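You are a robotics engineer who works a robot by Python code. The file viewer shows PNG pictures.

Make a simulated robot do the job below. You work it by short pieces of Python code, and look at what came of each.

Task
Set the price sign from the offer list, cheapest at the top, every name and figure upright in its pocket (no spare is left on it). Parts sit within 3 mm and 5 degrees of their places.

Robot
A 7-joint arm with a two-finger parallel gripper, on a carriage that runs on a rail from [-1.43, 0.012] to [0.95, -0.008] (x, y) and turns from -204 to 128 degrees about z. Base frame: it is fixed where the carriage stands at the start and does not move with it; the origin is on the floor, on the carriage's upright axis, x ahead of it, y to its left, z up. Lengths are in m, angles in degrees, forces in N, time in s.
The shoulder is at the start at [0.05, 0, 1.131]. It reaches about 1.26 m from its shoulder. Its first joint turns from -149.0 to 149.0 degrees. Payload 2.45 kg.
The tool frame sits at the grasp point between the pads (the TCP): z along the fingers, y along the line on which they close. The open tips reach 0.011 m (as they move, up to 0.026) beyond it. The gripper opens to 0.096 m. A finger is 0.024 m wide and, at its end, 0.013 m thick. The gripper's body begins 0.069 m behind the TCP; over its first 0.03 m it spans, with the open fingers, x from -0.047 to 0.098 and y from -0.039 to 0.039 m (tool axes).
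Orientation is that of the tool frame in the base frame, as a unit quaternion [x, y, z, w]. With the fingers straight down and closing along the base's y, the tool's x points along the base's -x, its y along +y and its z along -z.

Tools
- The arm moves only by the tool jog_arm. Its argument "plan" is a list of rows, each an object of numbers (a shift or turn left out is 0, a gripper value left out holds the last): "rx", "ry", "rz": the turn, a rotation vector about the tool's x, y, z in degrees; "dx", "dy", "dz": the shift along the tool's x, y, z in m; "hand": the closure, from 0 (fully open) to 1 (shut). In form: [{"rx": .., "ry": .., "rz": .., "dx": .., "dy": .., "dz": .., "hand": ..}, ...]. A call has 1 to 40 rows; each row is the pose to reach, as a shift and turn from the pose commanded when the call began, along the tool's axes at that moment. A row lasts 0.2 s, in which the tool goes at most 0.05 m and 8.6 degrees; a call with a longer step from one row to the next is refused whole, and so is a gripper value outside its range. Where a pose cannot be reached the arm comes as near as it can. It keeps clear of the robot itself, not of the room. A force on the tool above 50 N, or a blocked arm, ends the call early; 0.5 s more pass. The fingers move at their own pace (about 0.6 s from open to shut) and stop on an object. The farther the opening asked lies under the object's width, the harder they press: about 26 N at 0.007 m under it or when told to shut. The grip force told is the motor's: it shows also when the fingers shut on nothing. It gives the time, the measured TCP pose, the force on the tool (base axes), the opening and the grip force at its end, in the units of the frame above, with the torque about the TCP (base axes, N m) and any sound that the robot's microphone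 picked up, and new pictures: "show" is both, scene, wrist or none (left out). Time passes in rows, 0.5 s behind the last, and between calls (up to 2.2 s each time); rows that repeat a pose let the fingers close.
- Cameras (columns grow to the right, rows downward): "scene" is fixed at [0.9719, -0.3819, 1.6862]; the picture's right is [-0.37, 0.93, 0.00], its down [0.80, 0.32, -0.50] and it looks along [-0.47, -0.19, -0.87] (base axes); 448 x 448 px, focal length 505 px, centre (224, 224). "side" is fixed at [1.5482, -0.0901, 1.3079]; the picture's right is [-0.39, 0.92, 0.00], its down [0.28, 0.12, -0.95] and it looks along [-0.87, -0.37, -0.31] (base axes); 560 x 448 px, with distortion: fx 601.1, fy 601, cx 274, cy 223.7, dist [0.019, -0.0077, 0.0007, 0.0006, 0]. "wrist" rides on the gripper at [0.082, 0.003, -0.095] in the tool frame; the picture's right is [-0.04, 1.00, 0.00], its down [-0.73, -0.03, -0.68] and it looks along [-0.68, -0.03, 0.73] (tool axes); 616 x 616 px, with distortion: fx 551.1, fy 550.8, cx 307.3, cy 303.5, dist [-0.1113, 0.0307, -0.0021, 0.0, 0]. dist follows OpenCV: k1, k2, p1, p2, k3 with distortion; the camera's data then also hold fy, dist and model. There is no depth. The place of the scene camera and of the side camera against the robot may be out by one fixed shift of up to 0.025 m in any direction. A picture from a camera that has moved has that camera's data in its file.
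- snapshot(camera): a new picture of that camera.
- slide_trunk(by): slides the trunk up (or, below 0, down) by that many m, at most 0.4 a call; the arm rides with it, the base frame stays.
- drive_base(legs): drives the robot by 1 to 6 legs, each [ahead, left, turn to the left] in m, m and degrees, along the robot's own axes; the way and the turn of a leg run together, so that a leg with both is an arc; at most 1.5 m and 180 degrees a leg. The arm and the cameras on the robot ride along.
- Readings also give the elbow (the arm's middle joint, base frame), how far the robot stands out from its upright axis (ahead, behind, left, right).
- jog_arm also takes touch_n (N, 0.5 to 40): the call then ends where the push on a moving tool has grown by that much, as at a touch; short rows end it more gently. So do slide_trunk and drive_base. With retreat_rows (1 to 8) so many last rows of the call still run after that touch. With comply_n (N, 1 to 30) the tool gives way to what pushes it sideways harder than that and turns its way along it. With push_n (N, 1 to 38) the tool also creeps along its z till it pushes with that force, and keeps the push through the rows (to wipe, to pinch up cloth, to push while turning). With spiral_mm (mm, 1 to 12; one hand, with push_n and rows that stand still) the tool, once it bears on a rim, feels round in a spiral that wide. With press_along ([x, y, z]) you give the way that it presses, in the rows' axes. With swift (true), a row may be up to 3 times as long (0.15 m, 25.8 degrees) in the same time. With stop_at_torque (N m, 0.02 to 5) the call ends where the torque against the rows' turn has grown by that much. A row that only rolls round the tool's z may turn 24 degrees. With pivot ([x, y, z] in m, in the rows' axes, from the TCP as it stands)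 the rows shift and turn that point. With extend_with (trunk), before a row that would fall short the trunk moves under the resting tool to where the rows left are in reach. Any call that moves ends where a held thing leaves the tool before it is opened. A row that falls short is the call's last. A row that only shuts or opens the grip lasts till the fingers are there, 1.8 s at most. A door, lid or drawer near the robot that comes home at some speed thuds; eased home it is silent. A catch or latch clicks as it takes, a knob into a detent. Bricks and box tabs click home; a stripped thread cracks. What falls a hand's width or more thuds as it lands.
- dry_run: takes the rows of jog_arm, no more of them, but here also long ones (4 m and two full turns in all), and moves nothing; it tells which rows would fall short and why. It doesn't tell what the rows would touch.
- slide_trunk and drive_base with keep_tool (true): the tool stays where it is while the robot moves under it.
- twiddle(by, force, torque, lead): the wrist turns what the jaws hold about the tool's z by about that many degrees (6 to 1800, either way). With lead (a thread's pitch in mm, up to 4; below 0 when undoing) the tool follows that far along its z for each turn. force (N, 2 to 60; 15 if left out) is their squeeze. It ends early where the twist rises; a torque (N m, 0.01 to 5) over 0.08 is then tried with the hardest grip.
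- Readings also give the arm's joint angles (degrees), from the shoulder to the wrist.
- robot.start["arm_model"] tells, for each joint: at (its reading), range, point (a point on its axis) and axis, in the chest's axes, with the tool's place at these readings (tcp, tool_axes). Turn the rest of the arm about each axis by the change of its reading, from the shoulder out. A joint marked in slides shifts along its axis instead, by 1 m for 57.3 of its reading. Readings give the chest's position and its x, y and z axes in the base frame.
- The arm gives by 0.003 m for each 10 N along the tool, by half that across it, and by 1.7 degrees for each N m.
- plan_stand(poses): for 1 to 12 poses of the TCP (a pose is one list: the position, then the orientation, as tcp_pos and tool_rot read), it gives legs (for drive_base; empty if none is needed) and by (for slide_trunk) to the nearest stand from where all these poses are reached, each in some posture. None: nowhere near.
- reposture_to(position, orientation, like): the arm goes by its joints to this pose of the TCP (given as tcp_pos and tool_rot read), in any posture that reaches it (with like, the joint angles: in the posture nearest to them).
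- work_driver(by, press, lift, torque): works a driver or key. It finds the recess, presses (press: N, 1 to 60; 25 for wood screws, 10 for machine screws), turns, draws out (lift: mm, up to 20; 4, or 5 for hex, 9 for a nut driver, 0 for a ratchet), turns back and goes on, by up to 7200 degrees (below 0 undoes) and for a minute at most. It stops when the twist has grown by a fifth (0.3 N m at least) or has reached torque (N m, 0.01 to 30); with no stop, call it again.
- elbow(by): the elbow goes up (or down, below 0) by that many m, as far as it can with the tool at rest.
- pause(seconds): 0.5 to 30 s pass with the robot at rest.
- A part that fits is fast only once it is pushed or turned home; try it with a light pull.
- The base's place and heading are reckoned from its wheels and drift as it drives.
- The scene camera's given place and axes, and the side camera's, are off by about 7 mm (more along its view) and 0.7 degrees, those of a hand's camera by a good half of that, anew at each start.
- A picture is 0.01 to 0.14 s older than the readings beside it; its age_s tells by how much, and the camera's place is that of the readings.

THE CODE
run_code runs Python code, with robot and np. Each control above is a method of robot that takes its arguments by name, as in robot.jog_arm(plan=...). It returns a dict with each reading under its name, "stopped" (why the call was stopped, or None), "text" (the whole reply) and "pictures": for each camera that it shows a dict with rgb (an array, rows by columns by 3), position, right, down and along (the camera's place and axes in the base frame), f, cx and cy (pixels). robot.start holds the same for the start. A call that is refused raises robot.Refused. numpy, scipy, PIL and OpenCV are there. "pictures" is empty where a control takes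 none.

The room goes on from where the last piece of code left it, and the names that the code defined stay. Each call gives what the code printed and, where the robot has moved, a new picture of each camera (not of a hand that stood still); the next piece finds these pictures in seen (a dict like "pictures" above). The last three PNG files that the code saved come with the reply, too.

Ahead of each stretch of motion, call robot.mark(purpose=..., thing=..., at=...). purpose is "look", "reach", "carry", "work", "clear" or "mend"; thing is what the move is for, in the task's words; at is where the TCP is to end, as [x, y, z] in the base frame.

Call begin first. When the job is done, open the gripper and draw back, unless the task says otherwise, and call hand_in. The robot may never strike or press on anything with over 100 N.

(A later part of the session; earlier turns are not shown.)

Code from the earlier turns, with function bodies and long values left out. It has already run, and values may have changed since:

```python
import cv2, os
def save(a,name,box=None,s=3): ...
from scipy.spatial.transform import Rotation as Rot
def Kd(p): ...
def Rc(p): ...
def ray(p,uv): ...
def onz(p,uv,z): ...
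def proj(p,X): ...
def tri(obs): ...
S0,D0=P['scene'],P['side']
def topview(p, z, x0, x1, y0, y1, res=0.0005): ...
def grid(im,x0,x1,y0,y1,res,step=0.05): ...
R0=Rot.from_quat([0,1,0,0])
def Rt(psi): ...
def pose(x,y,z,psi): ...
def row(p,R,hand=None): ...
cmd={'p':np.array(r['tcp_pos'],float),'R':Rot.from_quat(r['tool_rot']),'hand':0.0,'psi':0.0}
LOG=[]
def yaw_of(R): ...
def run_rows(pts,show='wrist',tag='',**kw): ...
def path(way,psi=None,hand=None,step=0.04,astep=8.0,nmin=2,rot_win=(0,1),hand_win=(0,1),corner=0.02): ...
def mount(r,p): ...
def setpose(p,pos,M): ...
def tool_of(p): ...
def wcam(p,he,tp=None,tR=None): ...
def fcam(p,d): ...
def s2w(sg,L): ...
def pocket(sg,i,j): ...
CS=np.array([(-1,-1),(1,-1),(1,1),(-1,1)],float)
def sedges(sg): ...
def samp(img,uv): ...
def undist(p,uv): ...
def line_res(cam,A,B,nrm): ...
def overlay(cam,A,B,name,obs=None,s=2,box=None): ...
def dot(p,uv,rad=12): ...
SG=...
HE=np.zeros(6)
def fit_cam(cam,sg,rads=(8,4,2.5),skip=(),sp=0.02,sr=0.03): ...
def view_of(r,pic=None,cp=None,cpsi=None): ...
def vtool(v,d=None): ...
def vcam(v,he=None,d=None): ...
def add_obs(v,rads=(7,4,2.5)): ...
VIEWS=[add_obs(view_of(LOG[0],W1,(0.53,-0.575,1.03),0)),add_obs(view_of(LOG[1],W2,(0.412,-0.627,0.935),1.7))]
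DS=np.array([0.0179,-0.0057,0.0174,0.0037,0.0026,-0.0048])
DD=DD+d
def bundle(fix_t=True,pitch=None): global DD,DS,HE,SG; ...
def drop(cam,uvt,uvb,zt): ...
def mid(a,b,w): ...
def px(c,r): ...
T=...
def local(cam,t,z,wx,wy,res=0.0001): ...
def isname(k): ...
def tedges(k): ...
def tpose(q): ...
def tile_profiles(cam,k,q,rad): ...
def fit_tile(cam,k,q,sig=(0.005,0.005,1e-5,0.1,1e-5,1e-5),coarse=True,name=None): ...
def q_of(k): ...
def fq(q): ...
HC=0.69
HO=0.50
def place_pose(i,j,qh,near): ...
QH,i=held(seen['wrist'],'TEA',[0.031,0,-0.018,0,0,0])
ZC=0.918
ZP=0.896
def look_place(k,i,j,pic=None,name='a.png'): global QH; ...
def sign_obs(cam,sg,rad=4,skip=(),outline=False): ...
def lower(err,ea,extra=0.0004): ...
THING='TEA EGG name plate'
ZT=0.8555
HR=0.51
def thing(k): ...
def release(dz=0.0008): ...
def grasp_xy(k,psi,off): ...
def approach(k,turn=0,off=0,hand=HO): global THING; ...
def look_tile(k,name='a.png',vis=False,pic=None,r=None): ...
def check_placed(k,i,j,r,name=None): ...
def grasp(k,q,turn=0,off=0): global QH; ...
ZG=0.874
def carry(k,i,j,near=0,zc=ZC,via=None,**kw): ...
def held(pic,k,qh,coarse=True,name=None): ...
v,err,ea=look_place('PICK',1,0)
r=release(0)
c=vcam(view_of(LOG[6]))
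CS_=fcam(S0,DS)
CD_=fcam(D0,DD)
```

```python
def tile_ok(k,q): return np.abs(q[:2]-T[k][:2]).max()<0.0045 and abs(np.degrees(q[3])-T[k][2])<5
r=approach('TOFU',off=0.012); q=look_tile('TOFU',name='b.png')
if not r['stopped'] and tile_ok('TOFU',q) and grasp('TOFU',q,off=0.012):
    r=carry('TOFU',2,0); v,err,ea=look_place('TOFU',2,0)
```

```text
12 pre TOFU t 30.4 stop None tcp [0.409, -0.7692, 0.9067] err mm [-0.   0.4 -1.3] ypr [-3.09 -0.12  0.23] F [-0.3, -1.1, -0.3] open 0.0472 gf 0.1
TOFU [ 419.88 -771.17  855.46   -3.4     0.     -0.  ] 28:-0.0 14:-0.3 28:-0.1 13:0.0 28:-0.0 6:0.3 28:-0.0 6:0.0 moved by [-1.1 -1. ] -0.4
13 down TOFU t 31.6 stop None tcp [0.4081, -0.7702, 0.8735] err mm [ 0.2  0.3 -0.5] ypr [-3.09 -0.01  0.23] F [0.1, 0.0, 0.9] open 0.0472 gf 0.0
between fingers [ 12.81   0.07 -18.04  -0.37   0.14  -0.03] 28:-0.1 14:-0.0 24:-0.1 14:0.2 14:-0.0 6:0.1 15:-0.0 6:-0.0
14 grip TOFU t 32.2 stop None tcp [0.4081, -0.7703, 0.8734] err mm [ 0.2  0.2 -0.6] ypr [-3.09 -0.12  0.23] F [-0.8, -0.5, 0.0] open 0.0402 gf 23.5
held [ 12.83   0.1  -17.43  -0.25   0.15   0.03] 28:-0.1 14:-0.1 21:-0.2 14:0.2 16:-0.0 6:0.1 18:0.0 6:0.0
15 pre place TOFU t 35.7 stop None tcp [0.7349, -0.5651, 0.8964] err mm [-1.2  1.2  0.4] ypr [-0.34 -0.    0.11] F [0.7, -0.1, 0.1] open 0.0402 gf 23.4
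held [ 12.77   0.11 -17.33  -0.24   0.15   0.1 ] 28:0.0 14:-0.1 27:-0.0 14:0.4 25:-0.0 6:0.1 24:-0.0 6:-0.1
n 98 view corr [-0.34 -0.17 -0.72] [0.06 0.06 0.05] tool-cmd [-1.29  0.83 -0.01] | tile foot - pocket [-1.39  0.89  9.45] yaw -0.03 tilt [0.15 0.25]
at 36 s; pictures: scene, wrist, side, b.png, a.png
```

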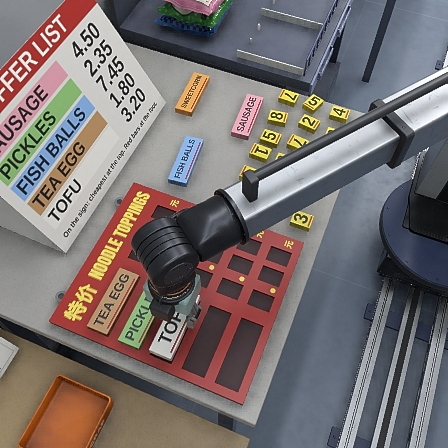

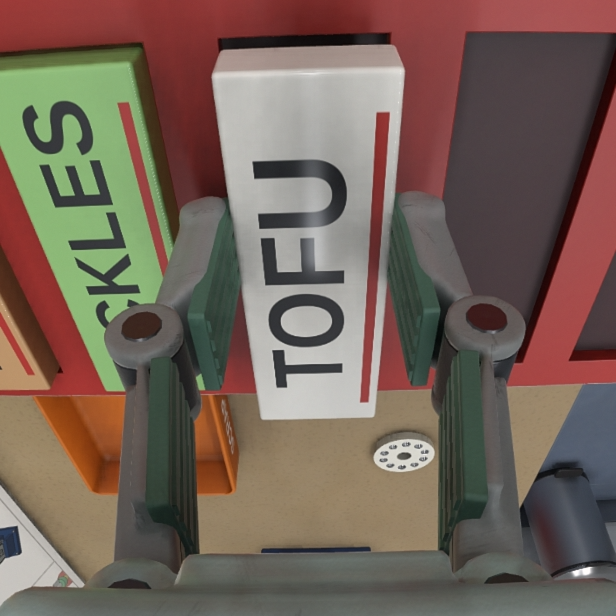

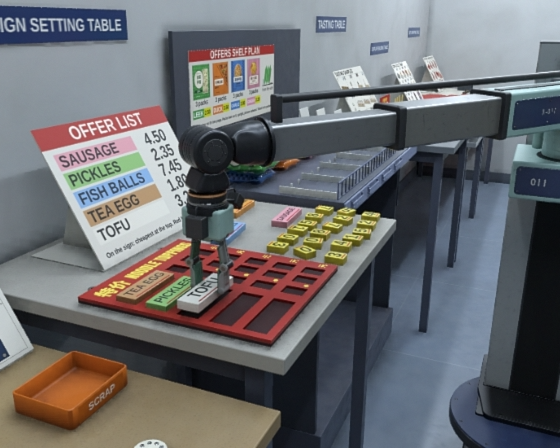

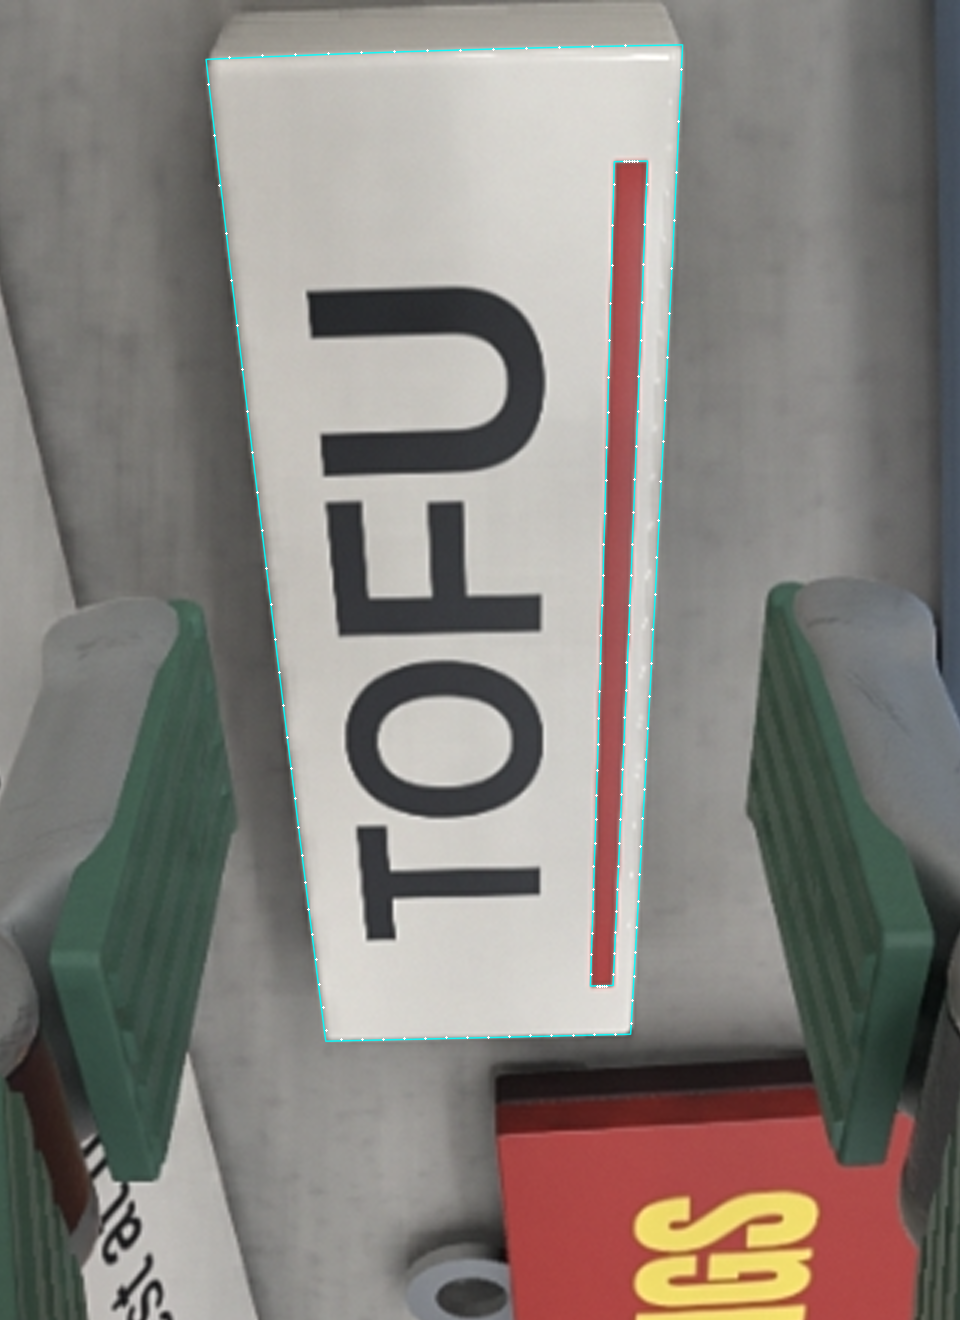

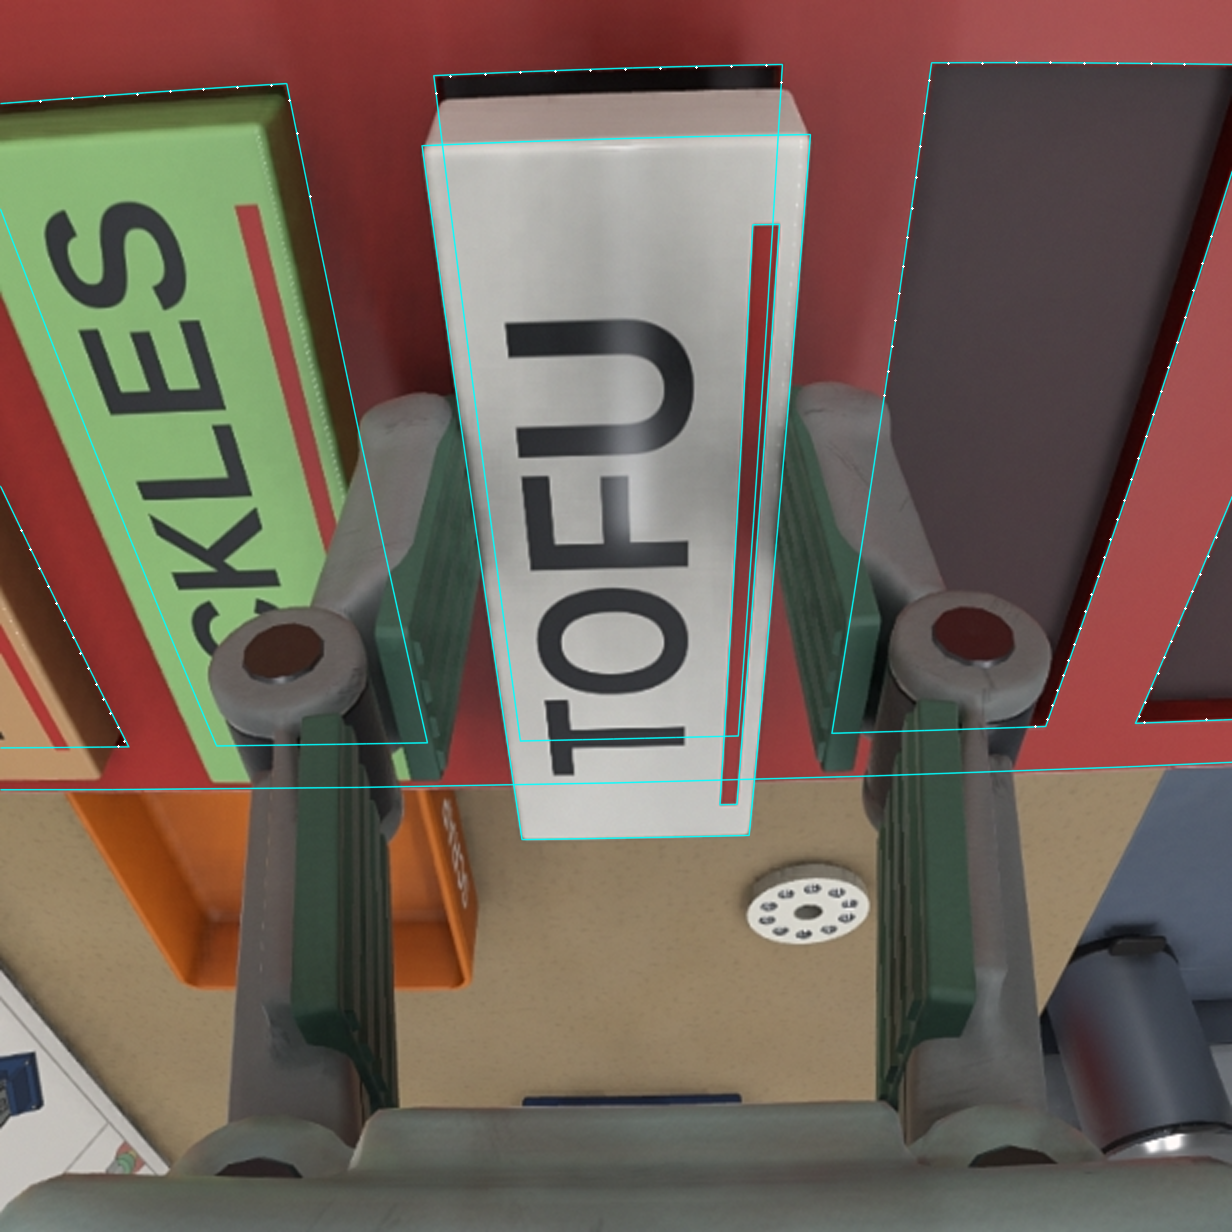

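```python
def seat(k,i,j,name='a.png'):
    global v,err,ea
    VIEWS.append(v); e=err.copy(); e[:2]-=0.35*(v['tp']-cmd['p'])[:2]
    r=lower(e,0.7*ea,extra=0.001); v,err,ea=look_place(k,i,j,name=name)
    tl=np.degrees(np.hypot(QH[4],QH[5]))
    if err[2]<-0.0045 and np.abs(err[:2]).max()<0.0018 and tl<2.0:
        r=release(0); check_placed(k,i,j,r); return True
    print('NOT SEATED'); return False
v,err,ea=look_place('TOFU',2,0,name=None)
seat('TOFU',2,0,name=None)
```

```text
held [ 12.77   0.11 -17.33  -0.24   0.16   0.1 ] 28:0.0 14:-0.1 27:-0.0 14:0.5 25:-0.0 6:0.1 24:-0.0 6:-0.1
n 98 view corr [-0.34 -0.17 -0.72] [0.06 0.06 0.05] tool-cmd [-1.29  0.83 -0.01] | tile foot - pocket [-1.39  0.9   9.44] yaw -0.03 tilt [0.14 0.26]
16 lower t 37.1 stop None tcp [0.7369, -0.5677, 0.8817] err mm [-0.3 -0.9  2.1] ypr [-0.34 -0.23  0.23] F [0.5, -0.3, 3.4] open 0.0402 gf 22.6
held [ 12.79   0.12 -17.36  -0.24   0.19   0.06] 28:0.0 14:-0.1 26:-0.1 14:0.5 23:-0.0 6:0.1 24:-0.0 6:-0.1
n 83 view corr [-0.68  0.15 -0.4 ] [-0.09  0.13  0.04] tool-cmd [-0.98 -0.12  1.13] | tile foot - pocket [ 0.08 -0.59 -5.86] yaw -0.03 tilt [-0.03  0.29]
17 release t 38.6 stop None tcp [0.7386, -0.5662, 0.9037] err mm [ 1.4  0.6 -1.3] ypr [-0.34 -0.23  0.23] F [-0.5, 0.9, -0.6] open 0.0471 gf 0.1
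placed TOFU [-0.01 -0.78 10.31  0.01  0.58  0.1 ] 28:0.0 14:-0.1 28:-0.0 14:-0.0 28:-0.0 6:0.1 28:-0.1 6:-0.0 109
at 39 s; pictures: scene, wrist, side
```

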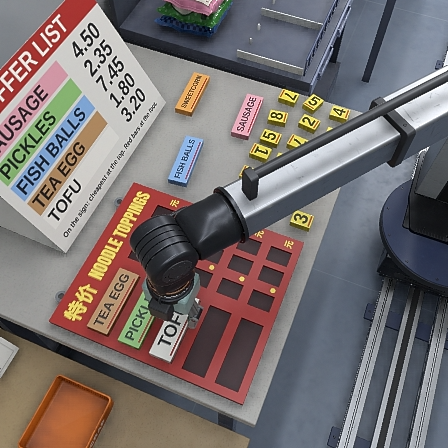

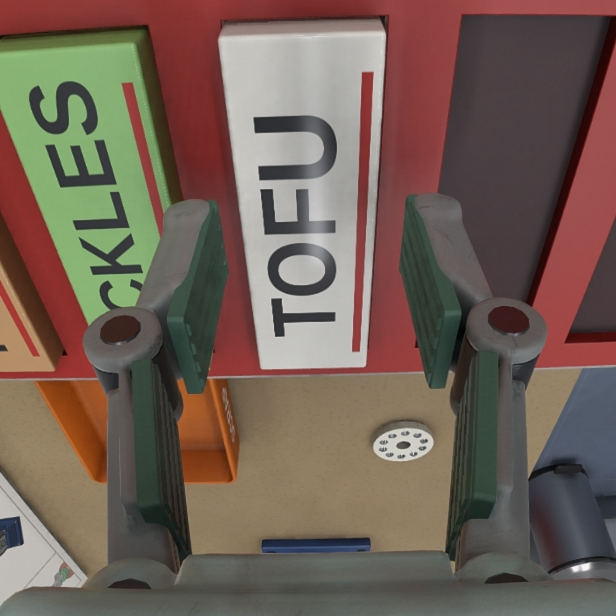

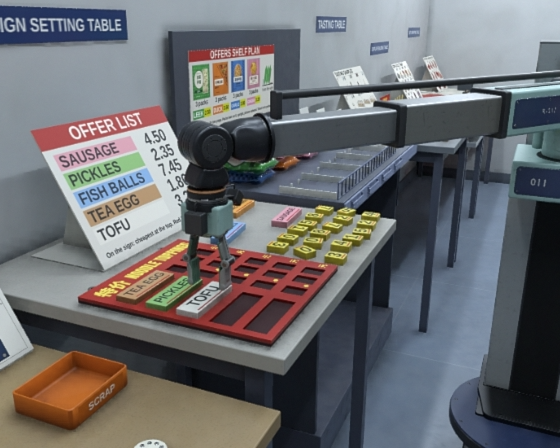

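```python
def fetch(k,i,j,turn=0,off=0,near=0,hand=HO,name='a.png'):
    global v,err,ea,q
    r=approach(k,turn=turn,off=off,hand=hand); q=look_tile(k,name=None)
    if r['stopped'] or not tile_ok(k,q) or not grasp(k,q,turn=turn,off=off): print('HALT'); return False
    r=carry(k,i,j,near=near)
    if r['stopped']: print('HALT'); return False
    v,err,ea=look_place(k,i,j,name=name)
    return np.abs(err[:2]).max()<0.003 and abs(ea)<1.5 and 0.006<err[2]<0.013 and len(v['ob'])>30
def seat(k,i,j,name=None):
    global v,err,ea
    VIEWS.append(v); e=err.copy(); e[:2]-=0.55*(v['tp']-cmd['p'])[:2]
    r=lower(e,0.7*ea,extra=0.001); v,err,ea=look_place(k,i,j,name=name)
    tl=np.degrees(np.hypot(QH[4],QH[5]))
    if err[2]<-0.0045 and np.abs(err[:2]).max()<0.0018 and tl<2.0:
        r=release(0); check_placed(k,i,j,r); return True
    print('NOT SEATED'); return False
HO=HR
print(fetch('SAUS',3,0,off=0.012,hand=HR))
```

```text
18 pre SAUS t 42.4 stop None tcp [0.2337, -0.6207, 0.9069] err mm [-0.1  1.3 -1.1] ypr [ 2.63 -0.23 -0.11] F [0.0, -0.4, 0.3] open 0.0471 gf 0.1
SAUS [ 243.25 -622.36  855.44    3.37    0.     -0.  ] 28:-0.1 14:-0.1 28:-0.1 13:0.0 28:0.0 6:0.7 28:0.0 6:0.1 moved by [-2.6 -1. ] 0.4
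19 down SAUS t 43.6 stop None tcp [0.2322, -0.6226, 0.8732] err mm [ 0.9  0.5 -0.8] ypr [ 3.67 -0.23  0.01] F [0.0, -1.3, -0.5] open 0.0471 gf 0.0
between fingers [ 12.27  -0.72 -18.34  -0.25   0.49  -0.02] 28:-0.2 14:-0.1 28:-0.4 14:0.5 28:-0.0 6:0.3 28:0.1 6:-0.0
20 grip SAUS t 44.3 stop None tcp [0.2322, -0.6226, 0.8731] err mm [ 0.9  0.5 -0.9] ypr [ 3.67 -0.23  0.01] F [0.0, 0.5, 0.2] open 0.0398 gf 23.3
held [ 12.25   0.12 -17.84  -0.24   0.51  -0.02] 28:-0.2 14:-0.2 25:-0.3 14:0.3 28:-0.0 6:0.3 25:0.0 6:0.0
21 pre place SAUS t 48.6 stop None tcp [0.7383, -0.5058, 0.8957] err mm [ 1.1  0.6 -0.3] ypr [-0.11 -0.11  0.23] F [0.2, 0.4, -1.3] open 0.0398 gf 23.3
held [ 12.16   0.1  -17.66  -0.22   0.49   0.05] 28:-0.0 14:-0.2 23:-0.1 13:0.3 23:-0.0 6:0.2 22:-0.0 6:-0.0
n 85 view corr [-0.4  -1.29  0.62] [-0.    0.14 -0.  ] tool-cmd [ 0.48 -0.47 -0.05] | tile foot - pocket [ 0.37 -0.4   9.09] yaw 0.2 tilt [0.03 0.59]
True
at 49 s; pictures: scene, wrist, side, a.png
```

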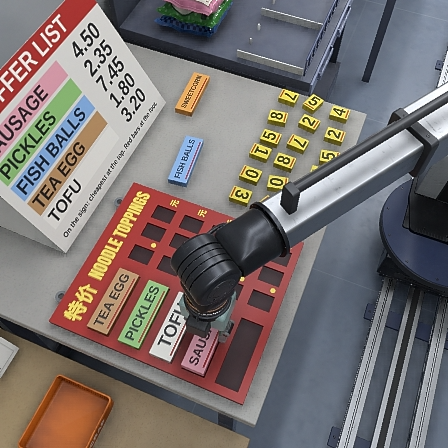

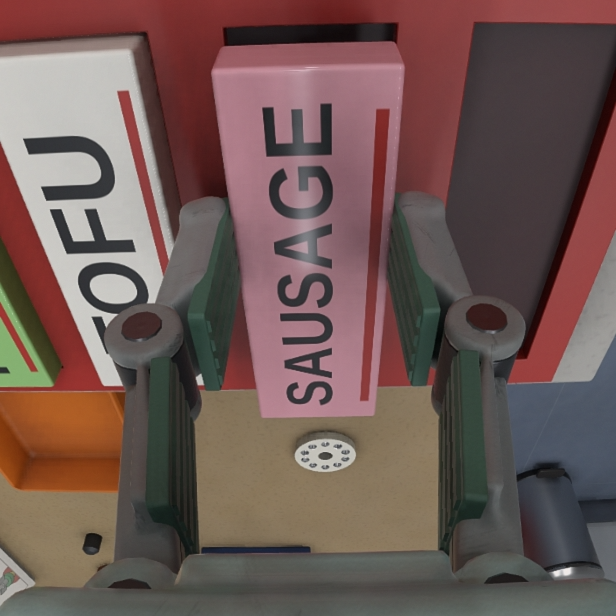

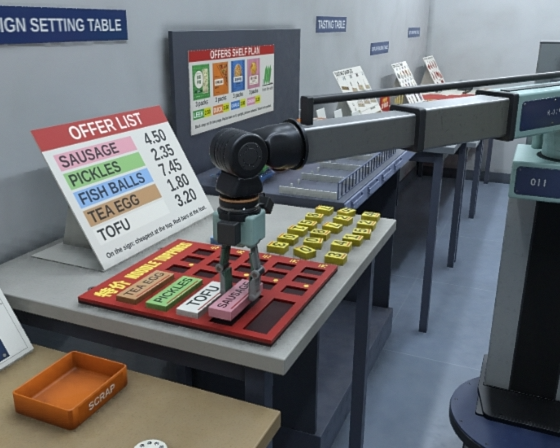

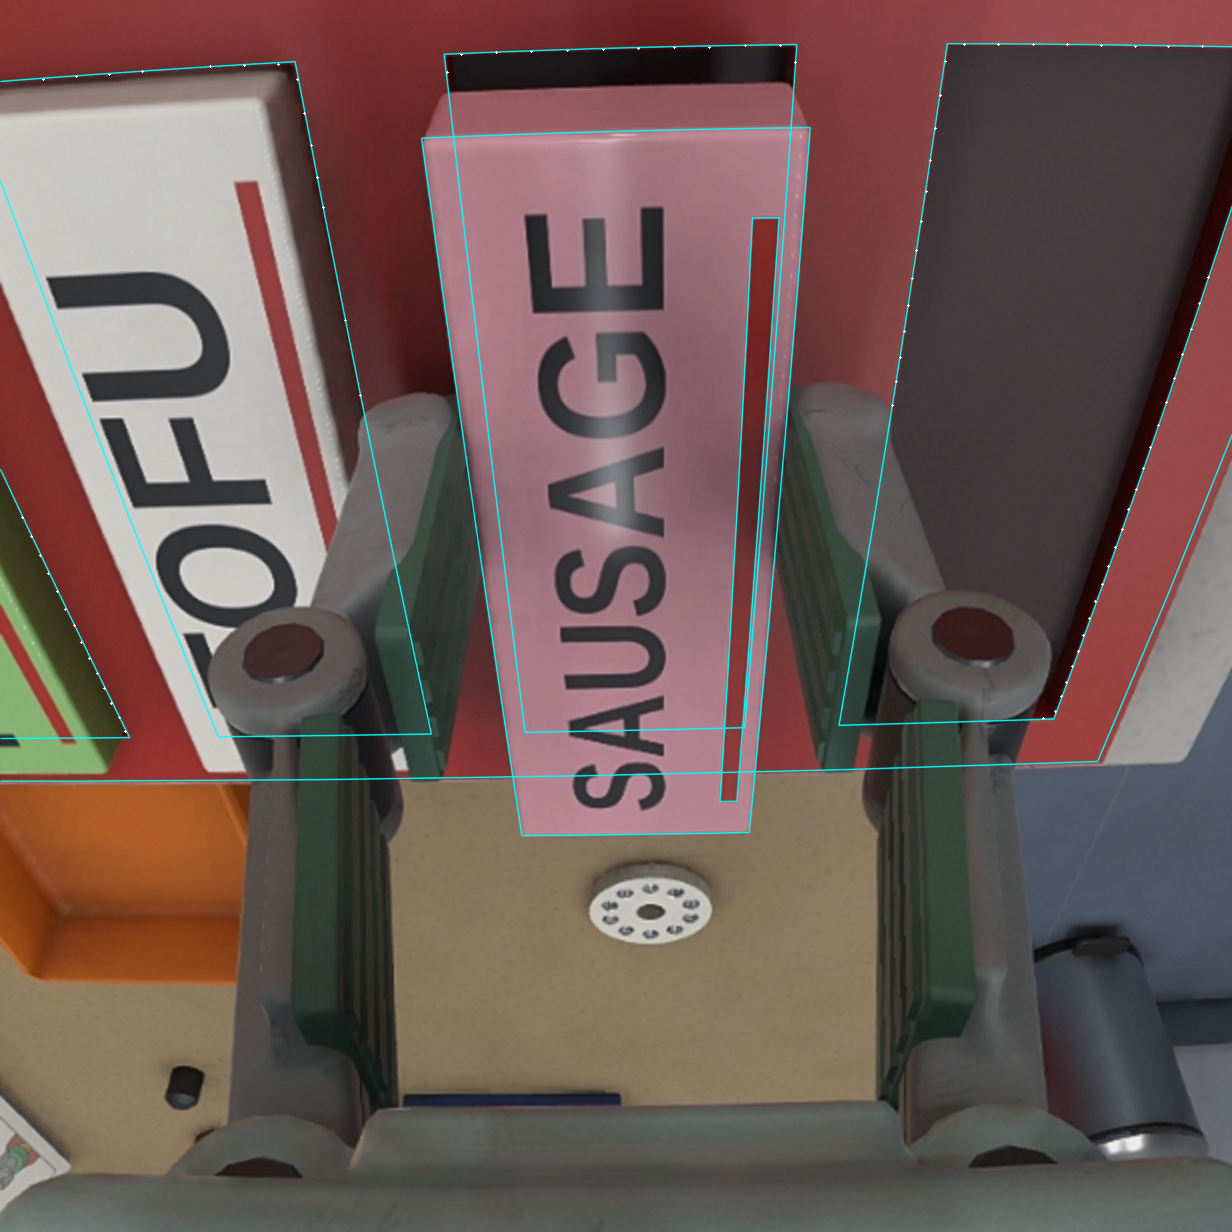

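```python
if seat('SAUS',3,0):
    bundle(pitch=0.060)
    T['FISH']=[0.409,-0.699,5.9]
    print(fetch('FISH',4,0,off=0.012,hand=HR))
```

```text
22 lower t 50.0 stop None tcp [0.7378, -0.5057, 0.881] err mm [ 0.5 -0.1  1.1] ypr [-0.11 -0.23  0.11] F [0.0, -0.1, 3.4] open 0.0398 gf 23.2
held [ 12.18   0.1  -17.7   -0.23   0.49   0.02] 28:-0.0 14:-0.2 24:-0.1 13:0.2 25:-0.0 6:0.2 24:-0.0 6:-0.0
n 81 view corr [-0.47 -0.55  0.46] [-0.05  0.09  0.02] tool-cmd [ 0.23 -0.52  1.15] | tile foot - pocket [ 0.29  0.35 -5.82] yaw 0.22 tilt [-0.05  0.48]
23 release t 51.7 stop None tcp [0.7382, -0.5066, 0.9043] err mm [ 0.9 -1.  -0.7] ypr [-0.57 -0.23 -0.  ] F [-0.3, -0.1, 0.2] open 0.0472 gf 0.1
placed SAUS [ 0.24  0.05 10.18  0.03  0.62 -0.01] 28:-0.0 14:-0.2 28:-0.1 13:-0.0 28:-0.0 6:0.1 28:0.0 6:0.0 98
SG [ 594.02 -564.66  853.2    -8.24   60.    155.     51.96  -43.97  121.9    31.92   41.99] yaw -0.4720135957667981
HE [ 3.  -1.4  0. ] [-0.1179  0.2363 -0.4764]
[ 0.0129 -0.0011  0.0161  0.0035  0.0029  0.0054] [ 0.0065 -0.0049 -0.0038  0.0091 -0.007   0.003 ] bias [-0.1319 -0.2447 -0.3471] med 0.0652800893383724
[ 0.531 -0.575  1.029] [0.07 0.19 0.41] [-0.   -0.01  0.1 ]
[ 0.412 -0.628  0.935] [-0.03  0.29  0.41] [ 0.01 -0.03 -0.14]
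[ 0.716 -0.686  0.895] [ 0.42 -0.09 -0.11] [ 0.04 -0.03 -0.02]
[ 0.716 -0.687  0.882] [ 0.33  0.15 -0.47] [-0.05  0.    0.  ]
[ 0.736 -0.627  0.895] [-0.33  0.1   0.1 ] [-0.06 -0.03  0.05]
[ 0.738 -0.626  0.881] [ 0.    0.51 -0.36] [-0.02  0.    0.02]
[ 0.735 -0.565  0.897] [-0.18 -0.02 -0.66] [0.07 0.04 0.03]
[ 0.738 -0.506  0.895] [-0.28 -1.13  0.66] [ 0.02  0.08 -0.02]
24 pre FISH t 54.8 stop None tcp [0.3969, -0.7022, 0.9066] err mm [-0.2 -2.  -1.4] ypr [6.07 0.01 0.11] F [-0.9, -0.1, -0.1] open 0.0472 gf 0.0
FISH [ 408.6  -699.11  855.21    6.03    0.      0.  ] 28:-0.0 14:-0.4 28:-0.1 13:-0.0 28:-0.0 6:0.4 28:-0.0 6:0.0 moved by [-0.4 -0.1] 0.1
25 down FISH t 56.0 stop None tcp [0.3955, -0.7012, 0.8729] err mm [-1.2 -0.8 -1.1] ypr [6.07 0.01 0.11] F [-0.8, 0.7, -0.2] open 0.0472 gf 0.1
between fingers [ 12.99   0.2  -18.1   -0.13   0.31  -0.14] 28:-0.2 14:-0.1 28:-0.1 13:0.2 28:0.0 6:0.2 28:0.0 6:0.0
26 grip FISH t 56.6 stop None tcp [0.3953, -0.7011, 0.8728] err mm [-1.4 -0.7 -1.2] ypr [ 6.54 -0.11  0.01] F [-0.5, 0.4, -0.2] open 0.0397 gf 23.3
held [ 13.28   0.17 -17.55  -0.38   0.44  -0.08] 28:-0.2 14:-0.1 26:-0.2 13:0.2 27:0.0 6:0.2 24:-0.0 6:0.0
27 pre place FISH t 60.3 stop None tcp [0.737, -0.4484, 0.8946] err mm [ 0.3 -2.2 -1.4] ypr [-0.    0.11  0.34] F [0.2, -0.3, -0.2] open 0.0397 gf 23.1
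held [ 13.19   0.14 -17.41  -0.37   0.47  -0.03] 27:0.0 14:-0.1 23:-0.0 14:0.3 17:-0.0 6:0.1 18:-0.0 6:-0.0
n 34 view corr [-0.63  0.05  0.56] [-0.04  0.03  0.04] tool-cmd [ 0.01 -1.76 -0.56] | tile foot - pocket [-0.18 -1.61  8.79] yaw 0.16 tilt [0.12 0.7 ]
True
at 60 s; pictures: scene, wrist, side, a.png
```

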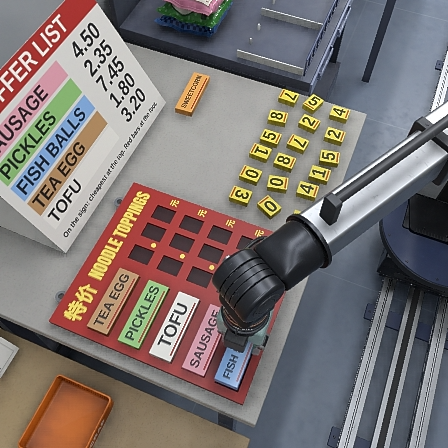

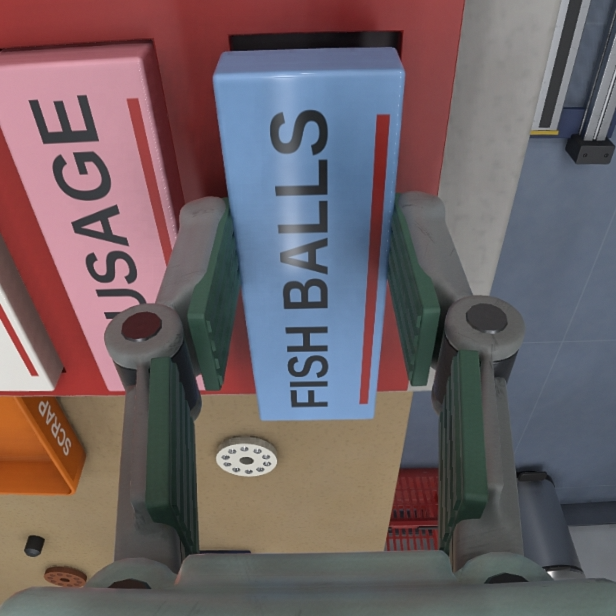

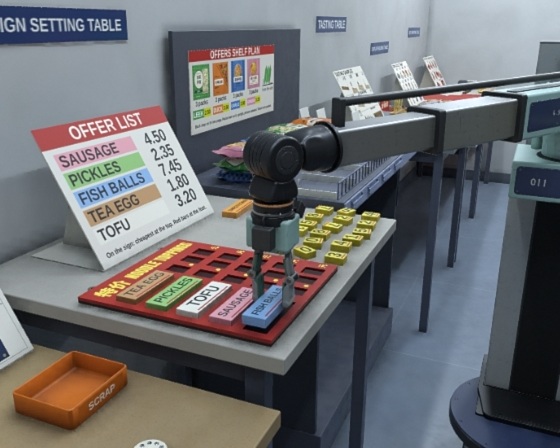

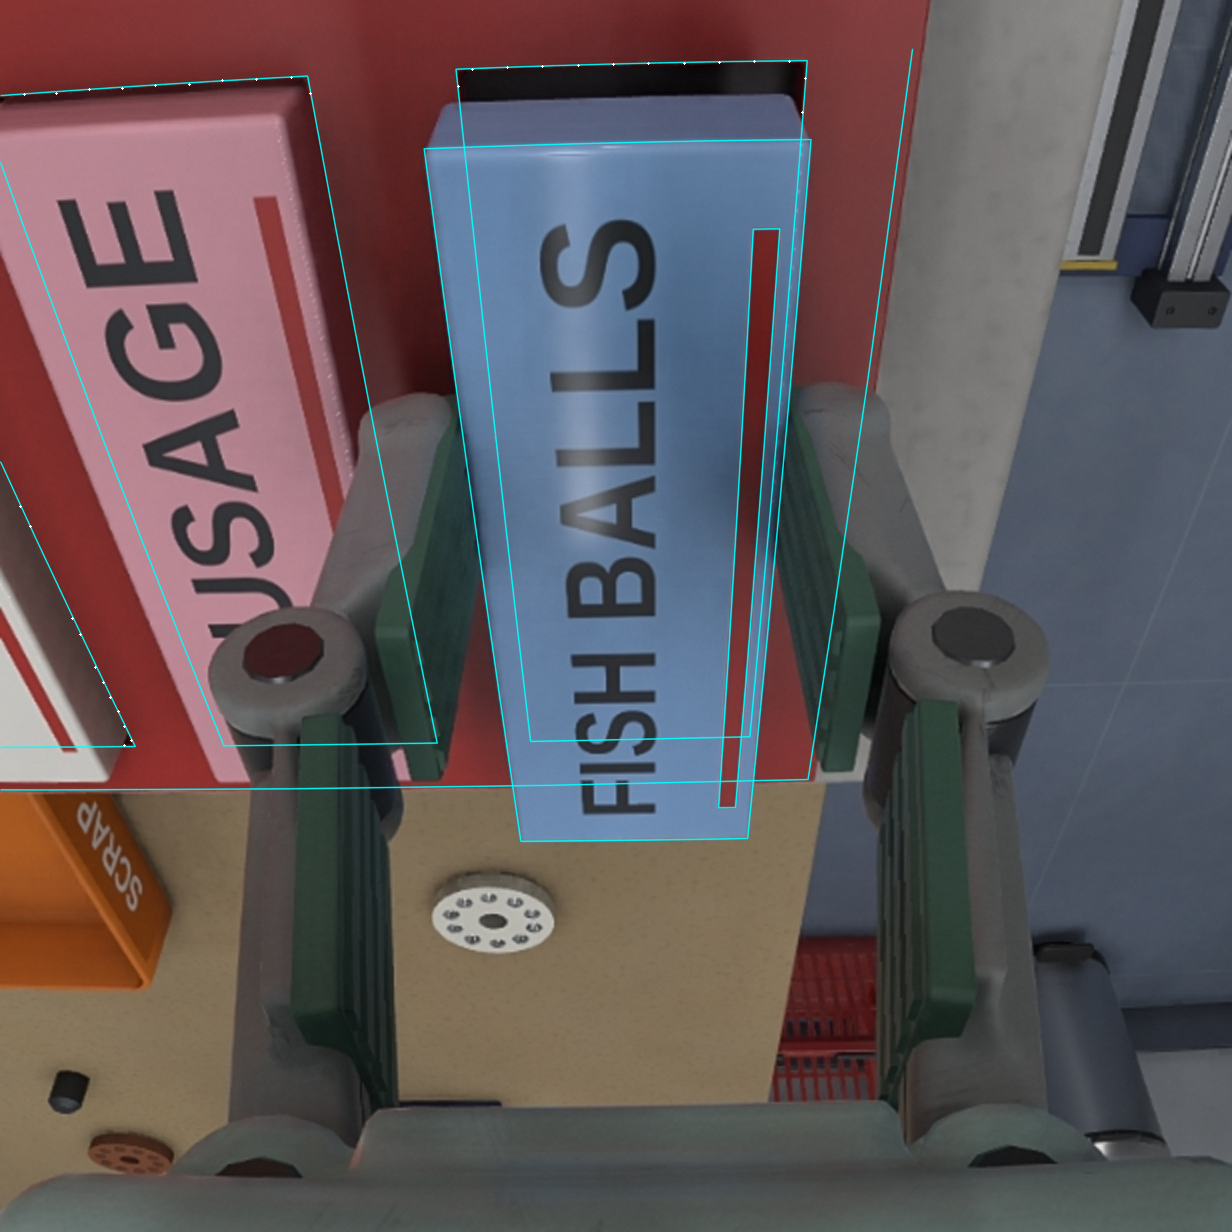

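```python
ok=seat('FISH',4,0)
def rect(c,ang,hx,hy):
    return np.array(c[:2])+Rot.from_euler('z',ang,degrees=True).apply(np.c_[CS*[hx,hy],np.zeros(4)])[:,:2]
def pdist(Pa,Pb):
    pa=np.concatenate([Pa[i]+np.linspace(0,1,40)[:,None]*(Pa[(i+1)%4]-Pa[i]) for i in range(4)])
    cb=(Pb*1e3).astype(np.float32); return min(-cv2.pointPolygonTest(cb,(float(x*1e3),float(y*1e3)),True) for x,y in pa)
GONE={'TEA','PICK','TOFU','SAUS','FISH'}
def clear(k,w=0.0472,gone=None):
    gone=GONE if gone is None else gone; a=T[k][2]; n=np.array([-np.sin(np.radians(a)),np.cos(np.radians(a))]); out=[]
    for s in(-1,1):
        F=rect(np.array(T[k][:2])+s*n*(w/2+0.0065),a,0.012,0.0065)
        out+=[(o,round(pdist(F,rect(T[o],T[o][2],0.015,0.02)),1)) for o in T if o!=k and o not in gone and np.hypot(T[o][0]-T[k][0],T[o][1]-T[k][1])<0.1]
    return sorted([o for o in out if o[1]<8],key=lambda o:o[1])
for k in T:
    if k not in GONE: print(k,np.round(T[k],3),clear(k))
```

```text
28 lower t 61.6 stop None tcp [0.7394, -0.4474, 0.8813] err mm [ 2.2 -1.8  1.1] ypr [0.   0.   0.23] F [-0.8, 0.9, 1.5] open 0.0397 gf 23.0
held [ 13.19   0.14 -17.47  -0.37   0.58  -0.02] 28:0.1 14:-0.2 23:-0.0 14:0.2 22:-0.0 6:0.2 21:-0.0 6:-0.0
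n 30 view corr [-1.34  0.49  0.07] [0.03 0.07 0.04] tool-cmd [ 0.05 -0.87  1.18] | tile foot - pocket [ 0.42 -0.08 -5.3 ] yaw 0.18 tilt [0.09 0.79]
29 release t 63.4 stop None tcp [0.7376, -0.4458, 0.904] err mm [ 0.4 -0.2 -1. ] ypr [0.   0.   0.23] F [0.1, 0.9, 0.1] open 0.047 gf 0.0
placed FISH [ 0.4  -0.29 10.28  0.18  0.37  0.07] 28:-0.0 14:-0.1 28:-0.0 13:0.0 28:-0.0 6:0.1 25:-0.0 6:-0.0 38
3A [  0.449  -0.561 181.   ] [('0B1', 1.7)]
0A [  0.393  -0.56  179.   ] [('0B2', -0.3)]
1A [  0.331  -0.561 179.   ] [('8B', -0.5)]
5A [ 0.285 -0.553 -1.   ] [('7B', 1.7)]
8A [ 0.225 -0.558  9.   ] []
7A [  0.158  -0.554 179.   ] [('5B', 1.3)]
0B1 [  0.453  -0.497 151.   ] [('3A', 5.4)]
0B2 [ 0.394 -0.501 13.   ] [('0A', 0.8), ('4C1', 3.4)]
8B [ 0.336 -0.505 -1.   ] [('1A', -0.5)]
7B [  0.279  -0.494 174.   ] [('5A', 2.0)]
2B [ 0.215 -0.488 -9.   ] [('2C', 4.2)]
5B [   0.155   -0.496 -109.   ] [('2B', 4.9)]
3C [ 0.459 -0.429 -1.   ] [('0B1', 7.6)]
4C1 [ 0.387 -0.439  1.   ] [('0B2', 3.3)]
1C [ 0.34  -0.428  0.5  ] []
5C [ 0.291 -0.421 11.   ] []
2C [ 0.228 -0.426  0.   ] [('2B', 4.9)]
4C2 [ 0.163 -0.434  1.   ] [('5B', 7.5)]
at 63 s; pictures: scene, wrist, side
```

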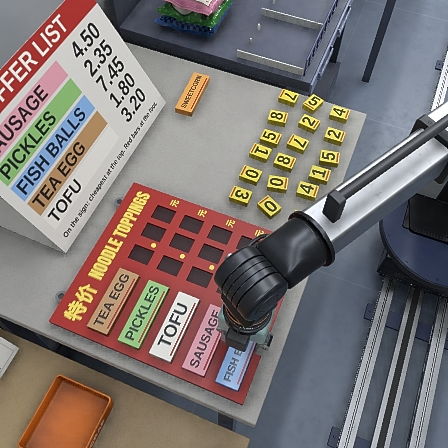

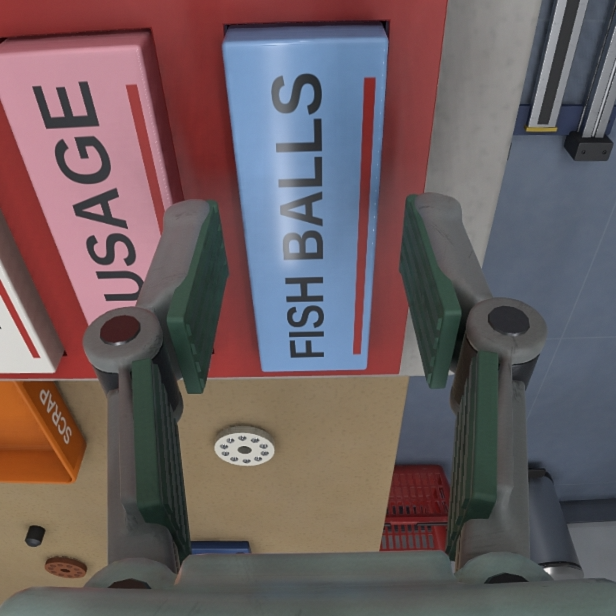

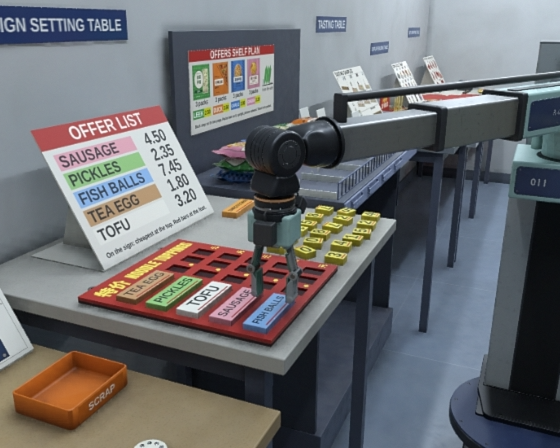

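```python
ZP=0.8915
def lower(err,ea,extra=0.001):
    p=cmd['p'].copy(); xy=p[:2]-err[:2]; psi=cmd['psi']-ea; z1=SG[2]+0.010-QH[2]-extra
    zs=[p[2]-0.0015,(p[2]+z1)/2,z1+0.002,z1]
    robot.mark(purpose='carry',thing=THING,at=[*xy,z1])
    return run_rows([(np.array([*xy,z]),psi,HC) for z in zs],tag='lower',touch_n=5)
def grasp(k,q,turn=0,off=0,side=0):
    global QH
    T[k]=[q[0],q[1],np.degrees(q[3])]; psi=T[k][2]+turn+0.3; h=cmd['hand']
    xy=grasp_xy(k,psi,off)+side*np.array([-np.sin(np.radians(psi)),np.cos(np.radians(psi))])
    robot.mark(purpose='reach',thing=THING,at=[*xy,ZG])
    z0=cmd['p'][2]
    r=run_rows([(np.array([*xy,z]),psi,h) for z in (z0-0.010,ZG+0.012,ZG+0.004,ZG)],tag='down '+k,**({'touch_n':5} if side else {}))
    qh=[off,0,ZT-ZG,np.radians(-turn),0,0]
    q1,i=held(r['pictures']['wrist'],k,qh); print('between fingers',fq(q1),i)
    if r['stopped'] or r['wrist_force'][2]>4 or abs(q1[0]-off)>0.004 or abs(q1[1])>0.0038 or i.split().count('-')>2: print('NOT GRIPPED'); return False
    r=run_rows([(cmd['p'],psi,HC)],tag='grip '+k); qh[2]+=0.0007
    QH,i=held(r['pictures']['wrist'],k,qh); print('held',fq(QH),i)
    return 0.036<r['opening']<0.0415 and abs(QH[0]-off)<0.004 and i.split().count('-')<=2
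def fetch(k,i,j,turn=0,off=0,near=0,side=0,name='a.png'):
    global v,err,ea,q
    r=approach(k,turn=turn,off=off,hand=HR); q=look_tile(k,name=None)
    if r['stopped'] or not tile_ok(k,q) or not grasp(k,q,turn=turn,off=off,side=side): print('HALT'); return False
    GONE.add(k); r=carry(k,i,j,near=near)
    if r['stopped']: print('HALT'); return False
    v,err,ea=look_place(k,i,j,name=name)
    return np.abs(err[:2]).max()<0.003 and abs(ea)<1.5 and 0.0015<err[2]<0.008 and len(v['ob'])>30
print(fetch('1C',0,1))
```

```text
30 pre 1C t 66.8 stop None tcp [0.3407, -0.4274, 0.907] err mm [ 0.9  0.4 -1. ] ypr [ 0.46 -0.12 -0.11] F [-0.2, 0.3, -0.1] open 0.047 gf 0.1
1C [ 338.57 -427.08  855.26    1.5     0.      0.  ] 14:-0.1 14:-0.3 14:0.0 14:0.2 14:-0.0 6:0.2 14:-0.0 5:-0.0 moved by [-1.2  0.7] 1.0
31 down 1C t 68.1 stop None tcp [0.3379, -0.428, 0.874] err mm [-0.7 -0.9  0. ] ypr [1.83 0.   0.11] F [1.1, 0.3, 0.5] open 0.047 gf 0.0
between fingers [  0.9    0.06 -18.89  -0.33   0.32  -0.08] 14:-0.0 14:-0.2 14:-0.1 14:0.6 14:-0.0 6:0.2 14:0.0 6:-0.0
32 grip 1C t 68.8 stop None tcp [0.3379, -0.428, 0.8739] err mm [-0.7 -0.9 -0.1] ypr [1.83 0.   0.11] F [0.3, -0.4, 0.0] open 0.0401 gf 22.9
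held [  1.33   0.34 -18.6   -0.4    0.46  -0.48] 13:0.1 14:-0.2 8:-0.7 13:0.7 14:-0.0 6:0.2 8:0.1 5:-0.1
33 pre place 1C t 72.6 stop None tcp [0.6437, -0.6851, 0.8921] err mm [0.2 0.5 0.6] ypr [ 0.23 -0.23  0.12] F [-1.0, 0.7, 0.5] open 0.0401 gf 22.6
held [  1.31   0.34 -18.58  -0.42   0.47  -0.53] 12:0.0 14:-0.2 8:-0.8 14:0.7 14:-0.0 6:0.2 10:0.1 6:-0.0
n 108 view corr [-0.53 -0.49 -0.11] [-0.    0.02  0.  ] tool-cmd [-0.23  0.08 -0.46] | tile foot - pocket [-0.13  0.13  3.26] yaw 0.22 tilt [-0.71  0.54]
True
at 73 s; pictures: scene, wrist, side, a.png
```

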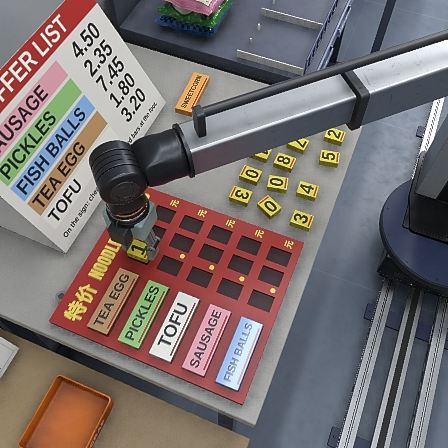

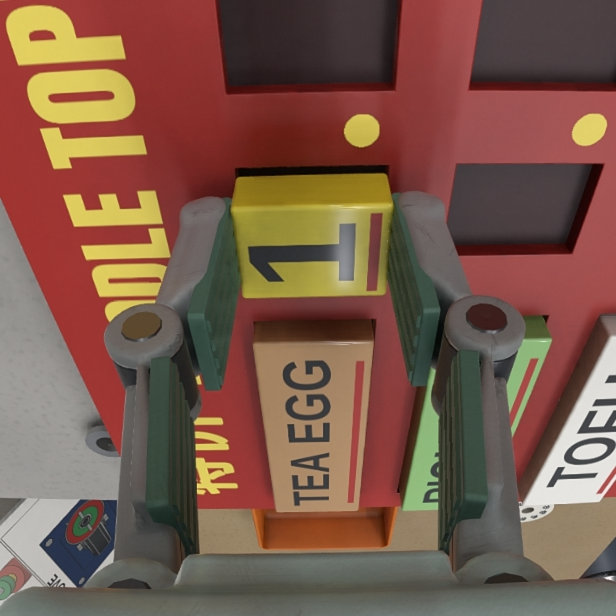

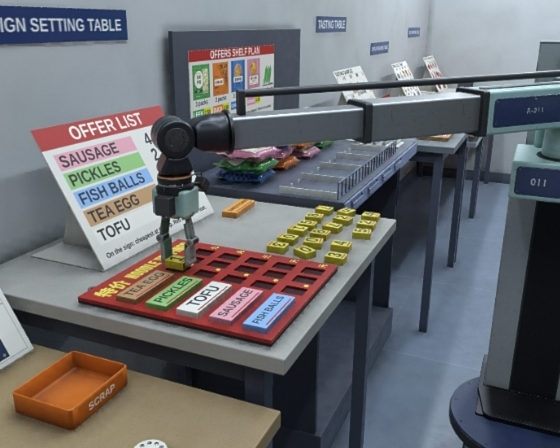

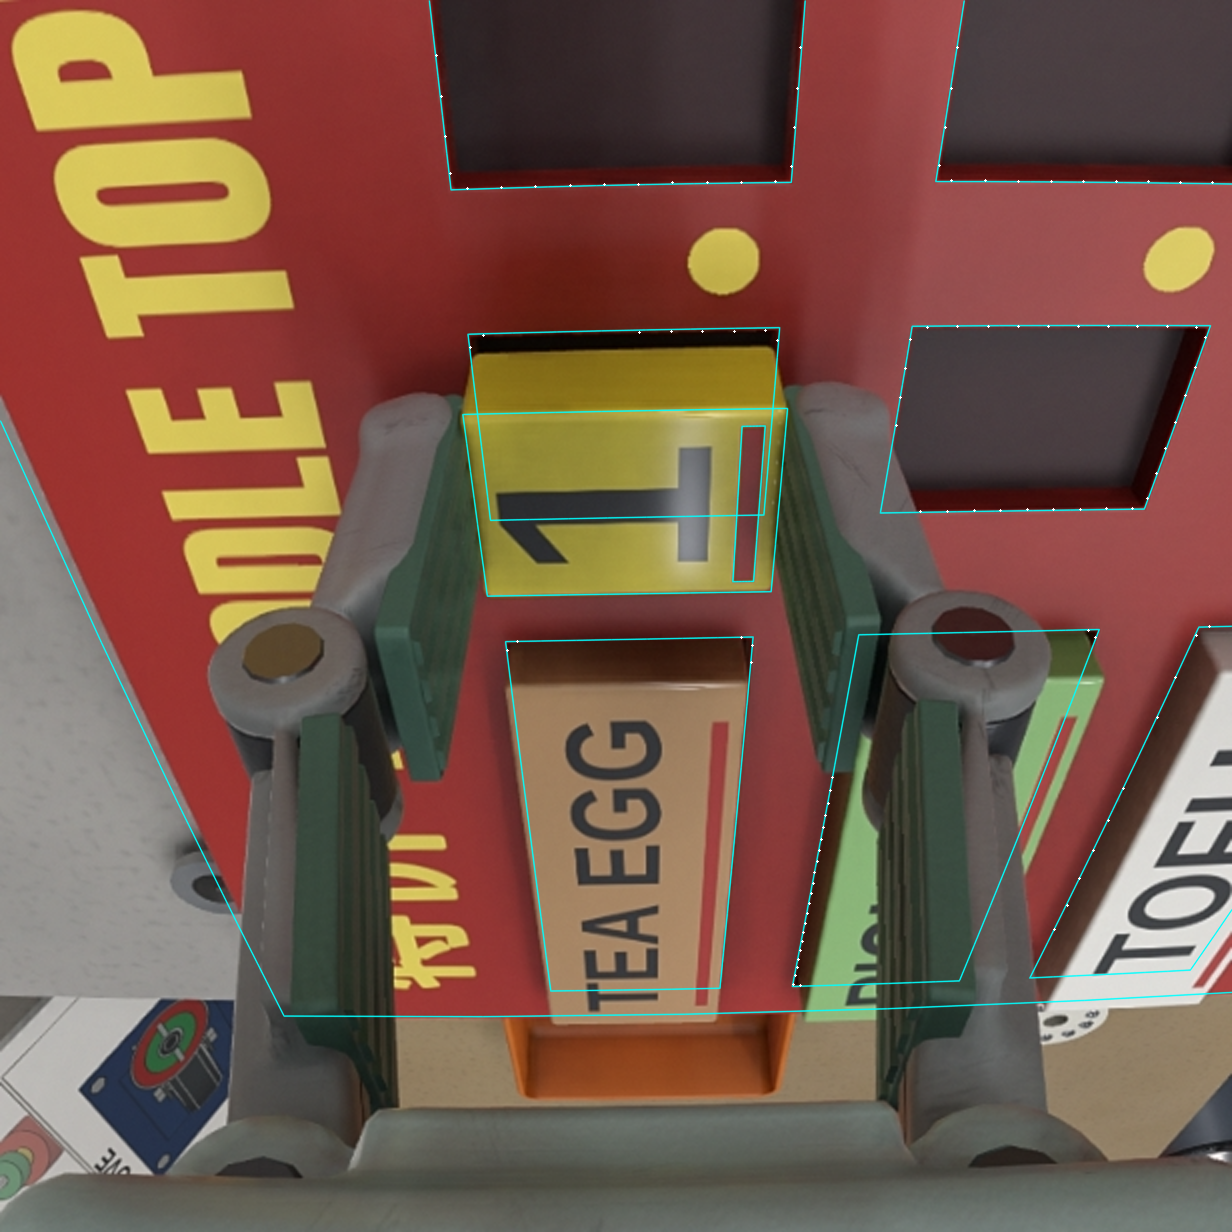

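```python
ZP=0.8922
if seat('1C',0,1): print(fetch('2C',1,1))
```

```text
34 lower t 74.1 stop None tcp [0.6442, -0.6859, 0.8824] err mm [ 0.4 -0.5  1.6] ypr [ 0.23 -0.23  0.12] F [-0.1, -0.9, 1.6] open 0.0401 gf 23.0
held [  1.28   0.34 -18.56  -0.43   0.46  -0.51] 8:-0.1 14:-0.3 5:-0.6 14:0.6 14:0.0 6:0.2 7:0.0 6:-0.0
n 95 view corr [-0.33 -0.46 -0.94] [-0.09  0.05 -0.01] tool-cmd [ 0.   -0.16  0.49] | tile foot - pocket [ 0.37 -0.02 -6.47] yaw 0.21 tilt [-0.69  0.39]
35 release t 75.6 stop None tcp [0.6439, -0.6857, 0.9051] err mm [ 0.1 -0.3  0.1] ypr [-0.34 -0.11 -0.  ] F [-0.2, 0.8, 0.4] open 0.0472 gf 0.1
placed 1C [-0.32 -0.26 10.11  0.13  0.44  0.38] 14:0.0 14:-0.1 14:-0.1 14:0.4 14:-0.0 6:0.1 14:-0.0 6:-0.0 80
36 pre 2C t 79.4 stop None tcp [0.2268, -0.4263, 0.9082] err mm [-1.4 -0.1  0.2] ypr [ 0.11 -0.   -0.23] F [0.3, 0.1, -0.9] open 0.0472 gf 0.2
2C [ 225.94 -426.21  855.2    -0.87    0.      0.  ] 14:-0.0 14:-0.4 14:-0.0 14:0.4 14:0.0 6:0.3 14:-0.1 6:-0.1 moved by [-2.3 -0. ] -0.9
37 down 2C t 80.6 stop None tcp [0.2253, -0.4266, 0.8737] err mm [-0.6 -0.4 -0.3] ypr [-0.46  0.12 -0.23] F [0.7, 0.2, 0.2] open 0.0472 gf 0.0
between fingers [  0.72  -0.65 -17.92  -0.34   0.56  -0.27] 14:0.0 14:-0.3 14:-0.1 13:0.4 14:-0.0 6:0.3 14:0.1 6:-0.0
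38 grip 2C t 81.4 stop None tcp [0.2252, -0.4266, 0.8739] err mm [-0.7 -0.4 -0.1] ypr [-0.46  0.12 -0.23] F [-0.7, -0.1, 0.5] open 0.0398 gf 23.1
held [  0.92   0.34 -18.43  -0.21   0.49  -0.74] 12:-0.1 14:-0.2 6:-0.4 14:0.9 9:0.0 6:0.2 3:0.1 5:-0.1
39 pre place 2C t 85.5 stop None tcp [0.6455, -0.6268, 0.8909] err mm [ 1.1 -1.2 -1.3] ypr [-0.46  0.12 -0.23] F [0.5, -0.2, -0.3] open 0.0398 gf 23.2
held [  0.92   0.33 -18.42  -0.17   0.57  -0.76] 13:0.0 14:-0.1 11:-1.0 14:0.8 14:-0.0 6:0.2 9:0.1 6:-0.1
n 130 view corr [-0.5   0.38  0.13] [-0.07 -0.05 -0.  ] tool-cmd [ 0.08  0.1  -1.02] | tile foot - pocket [ 0.03 -0.08  3.56] yaw -0.13 tilt [-0.69  0.24]
True
at 86 s; pictures: scene, wrist, side, a.png
```

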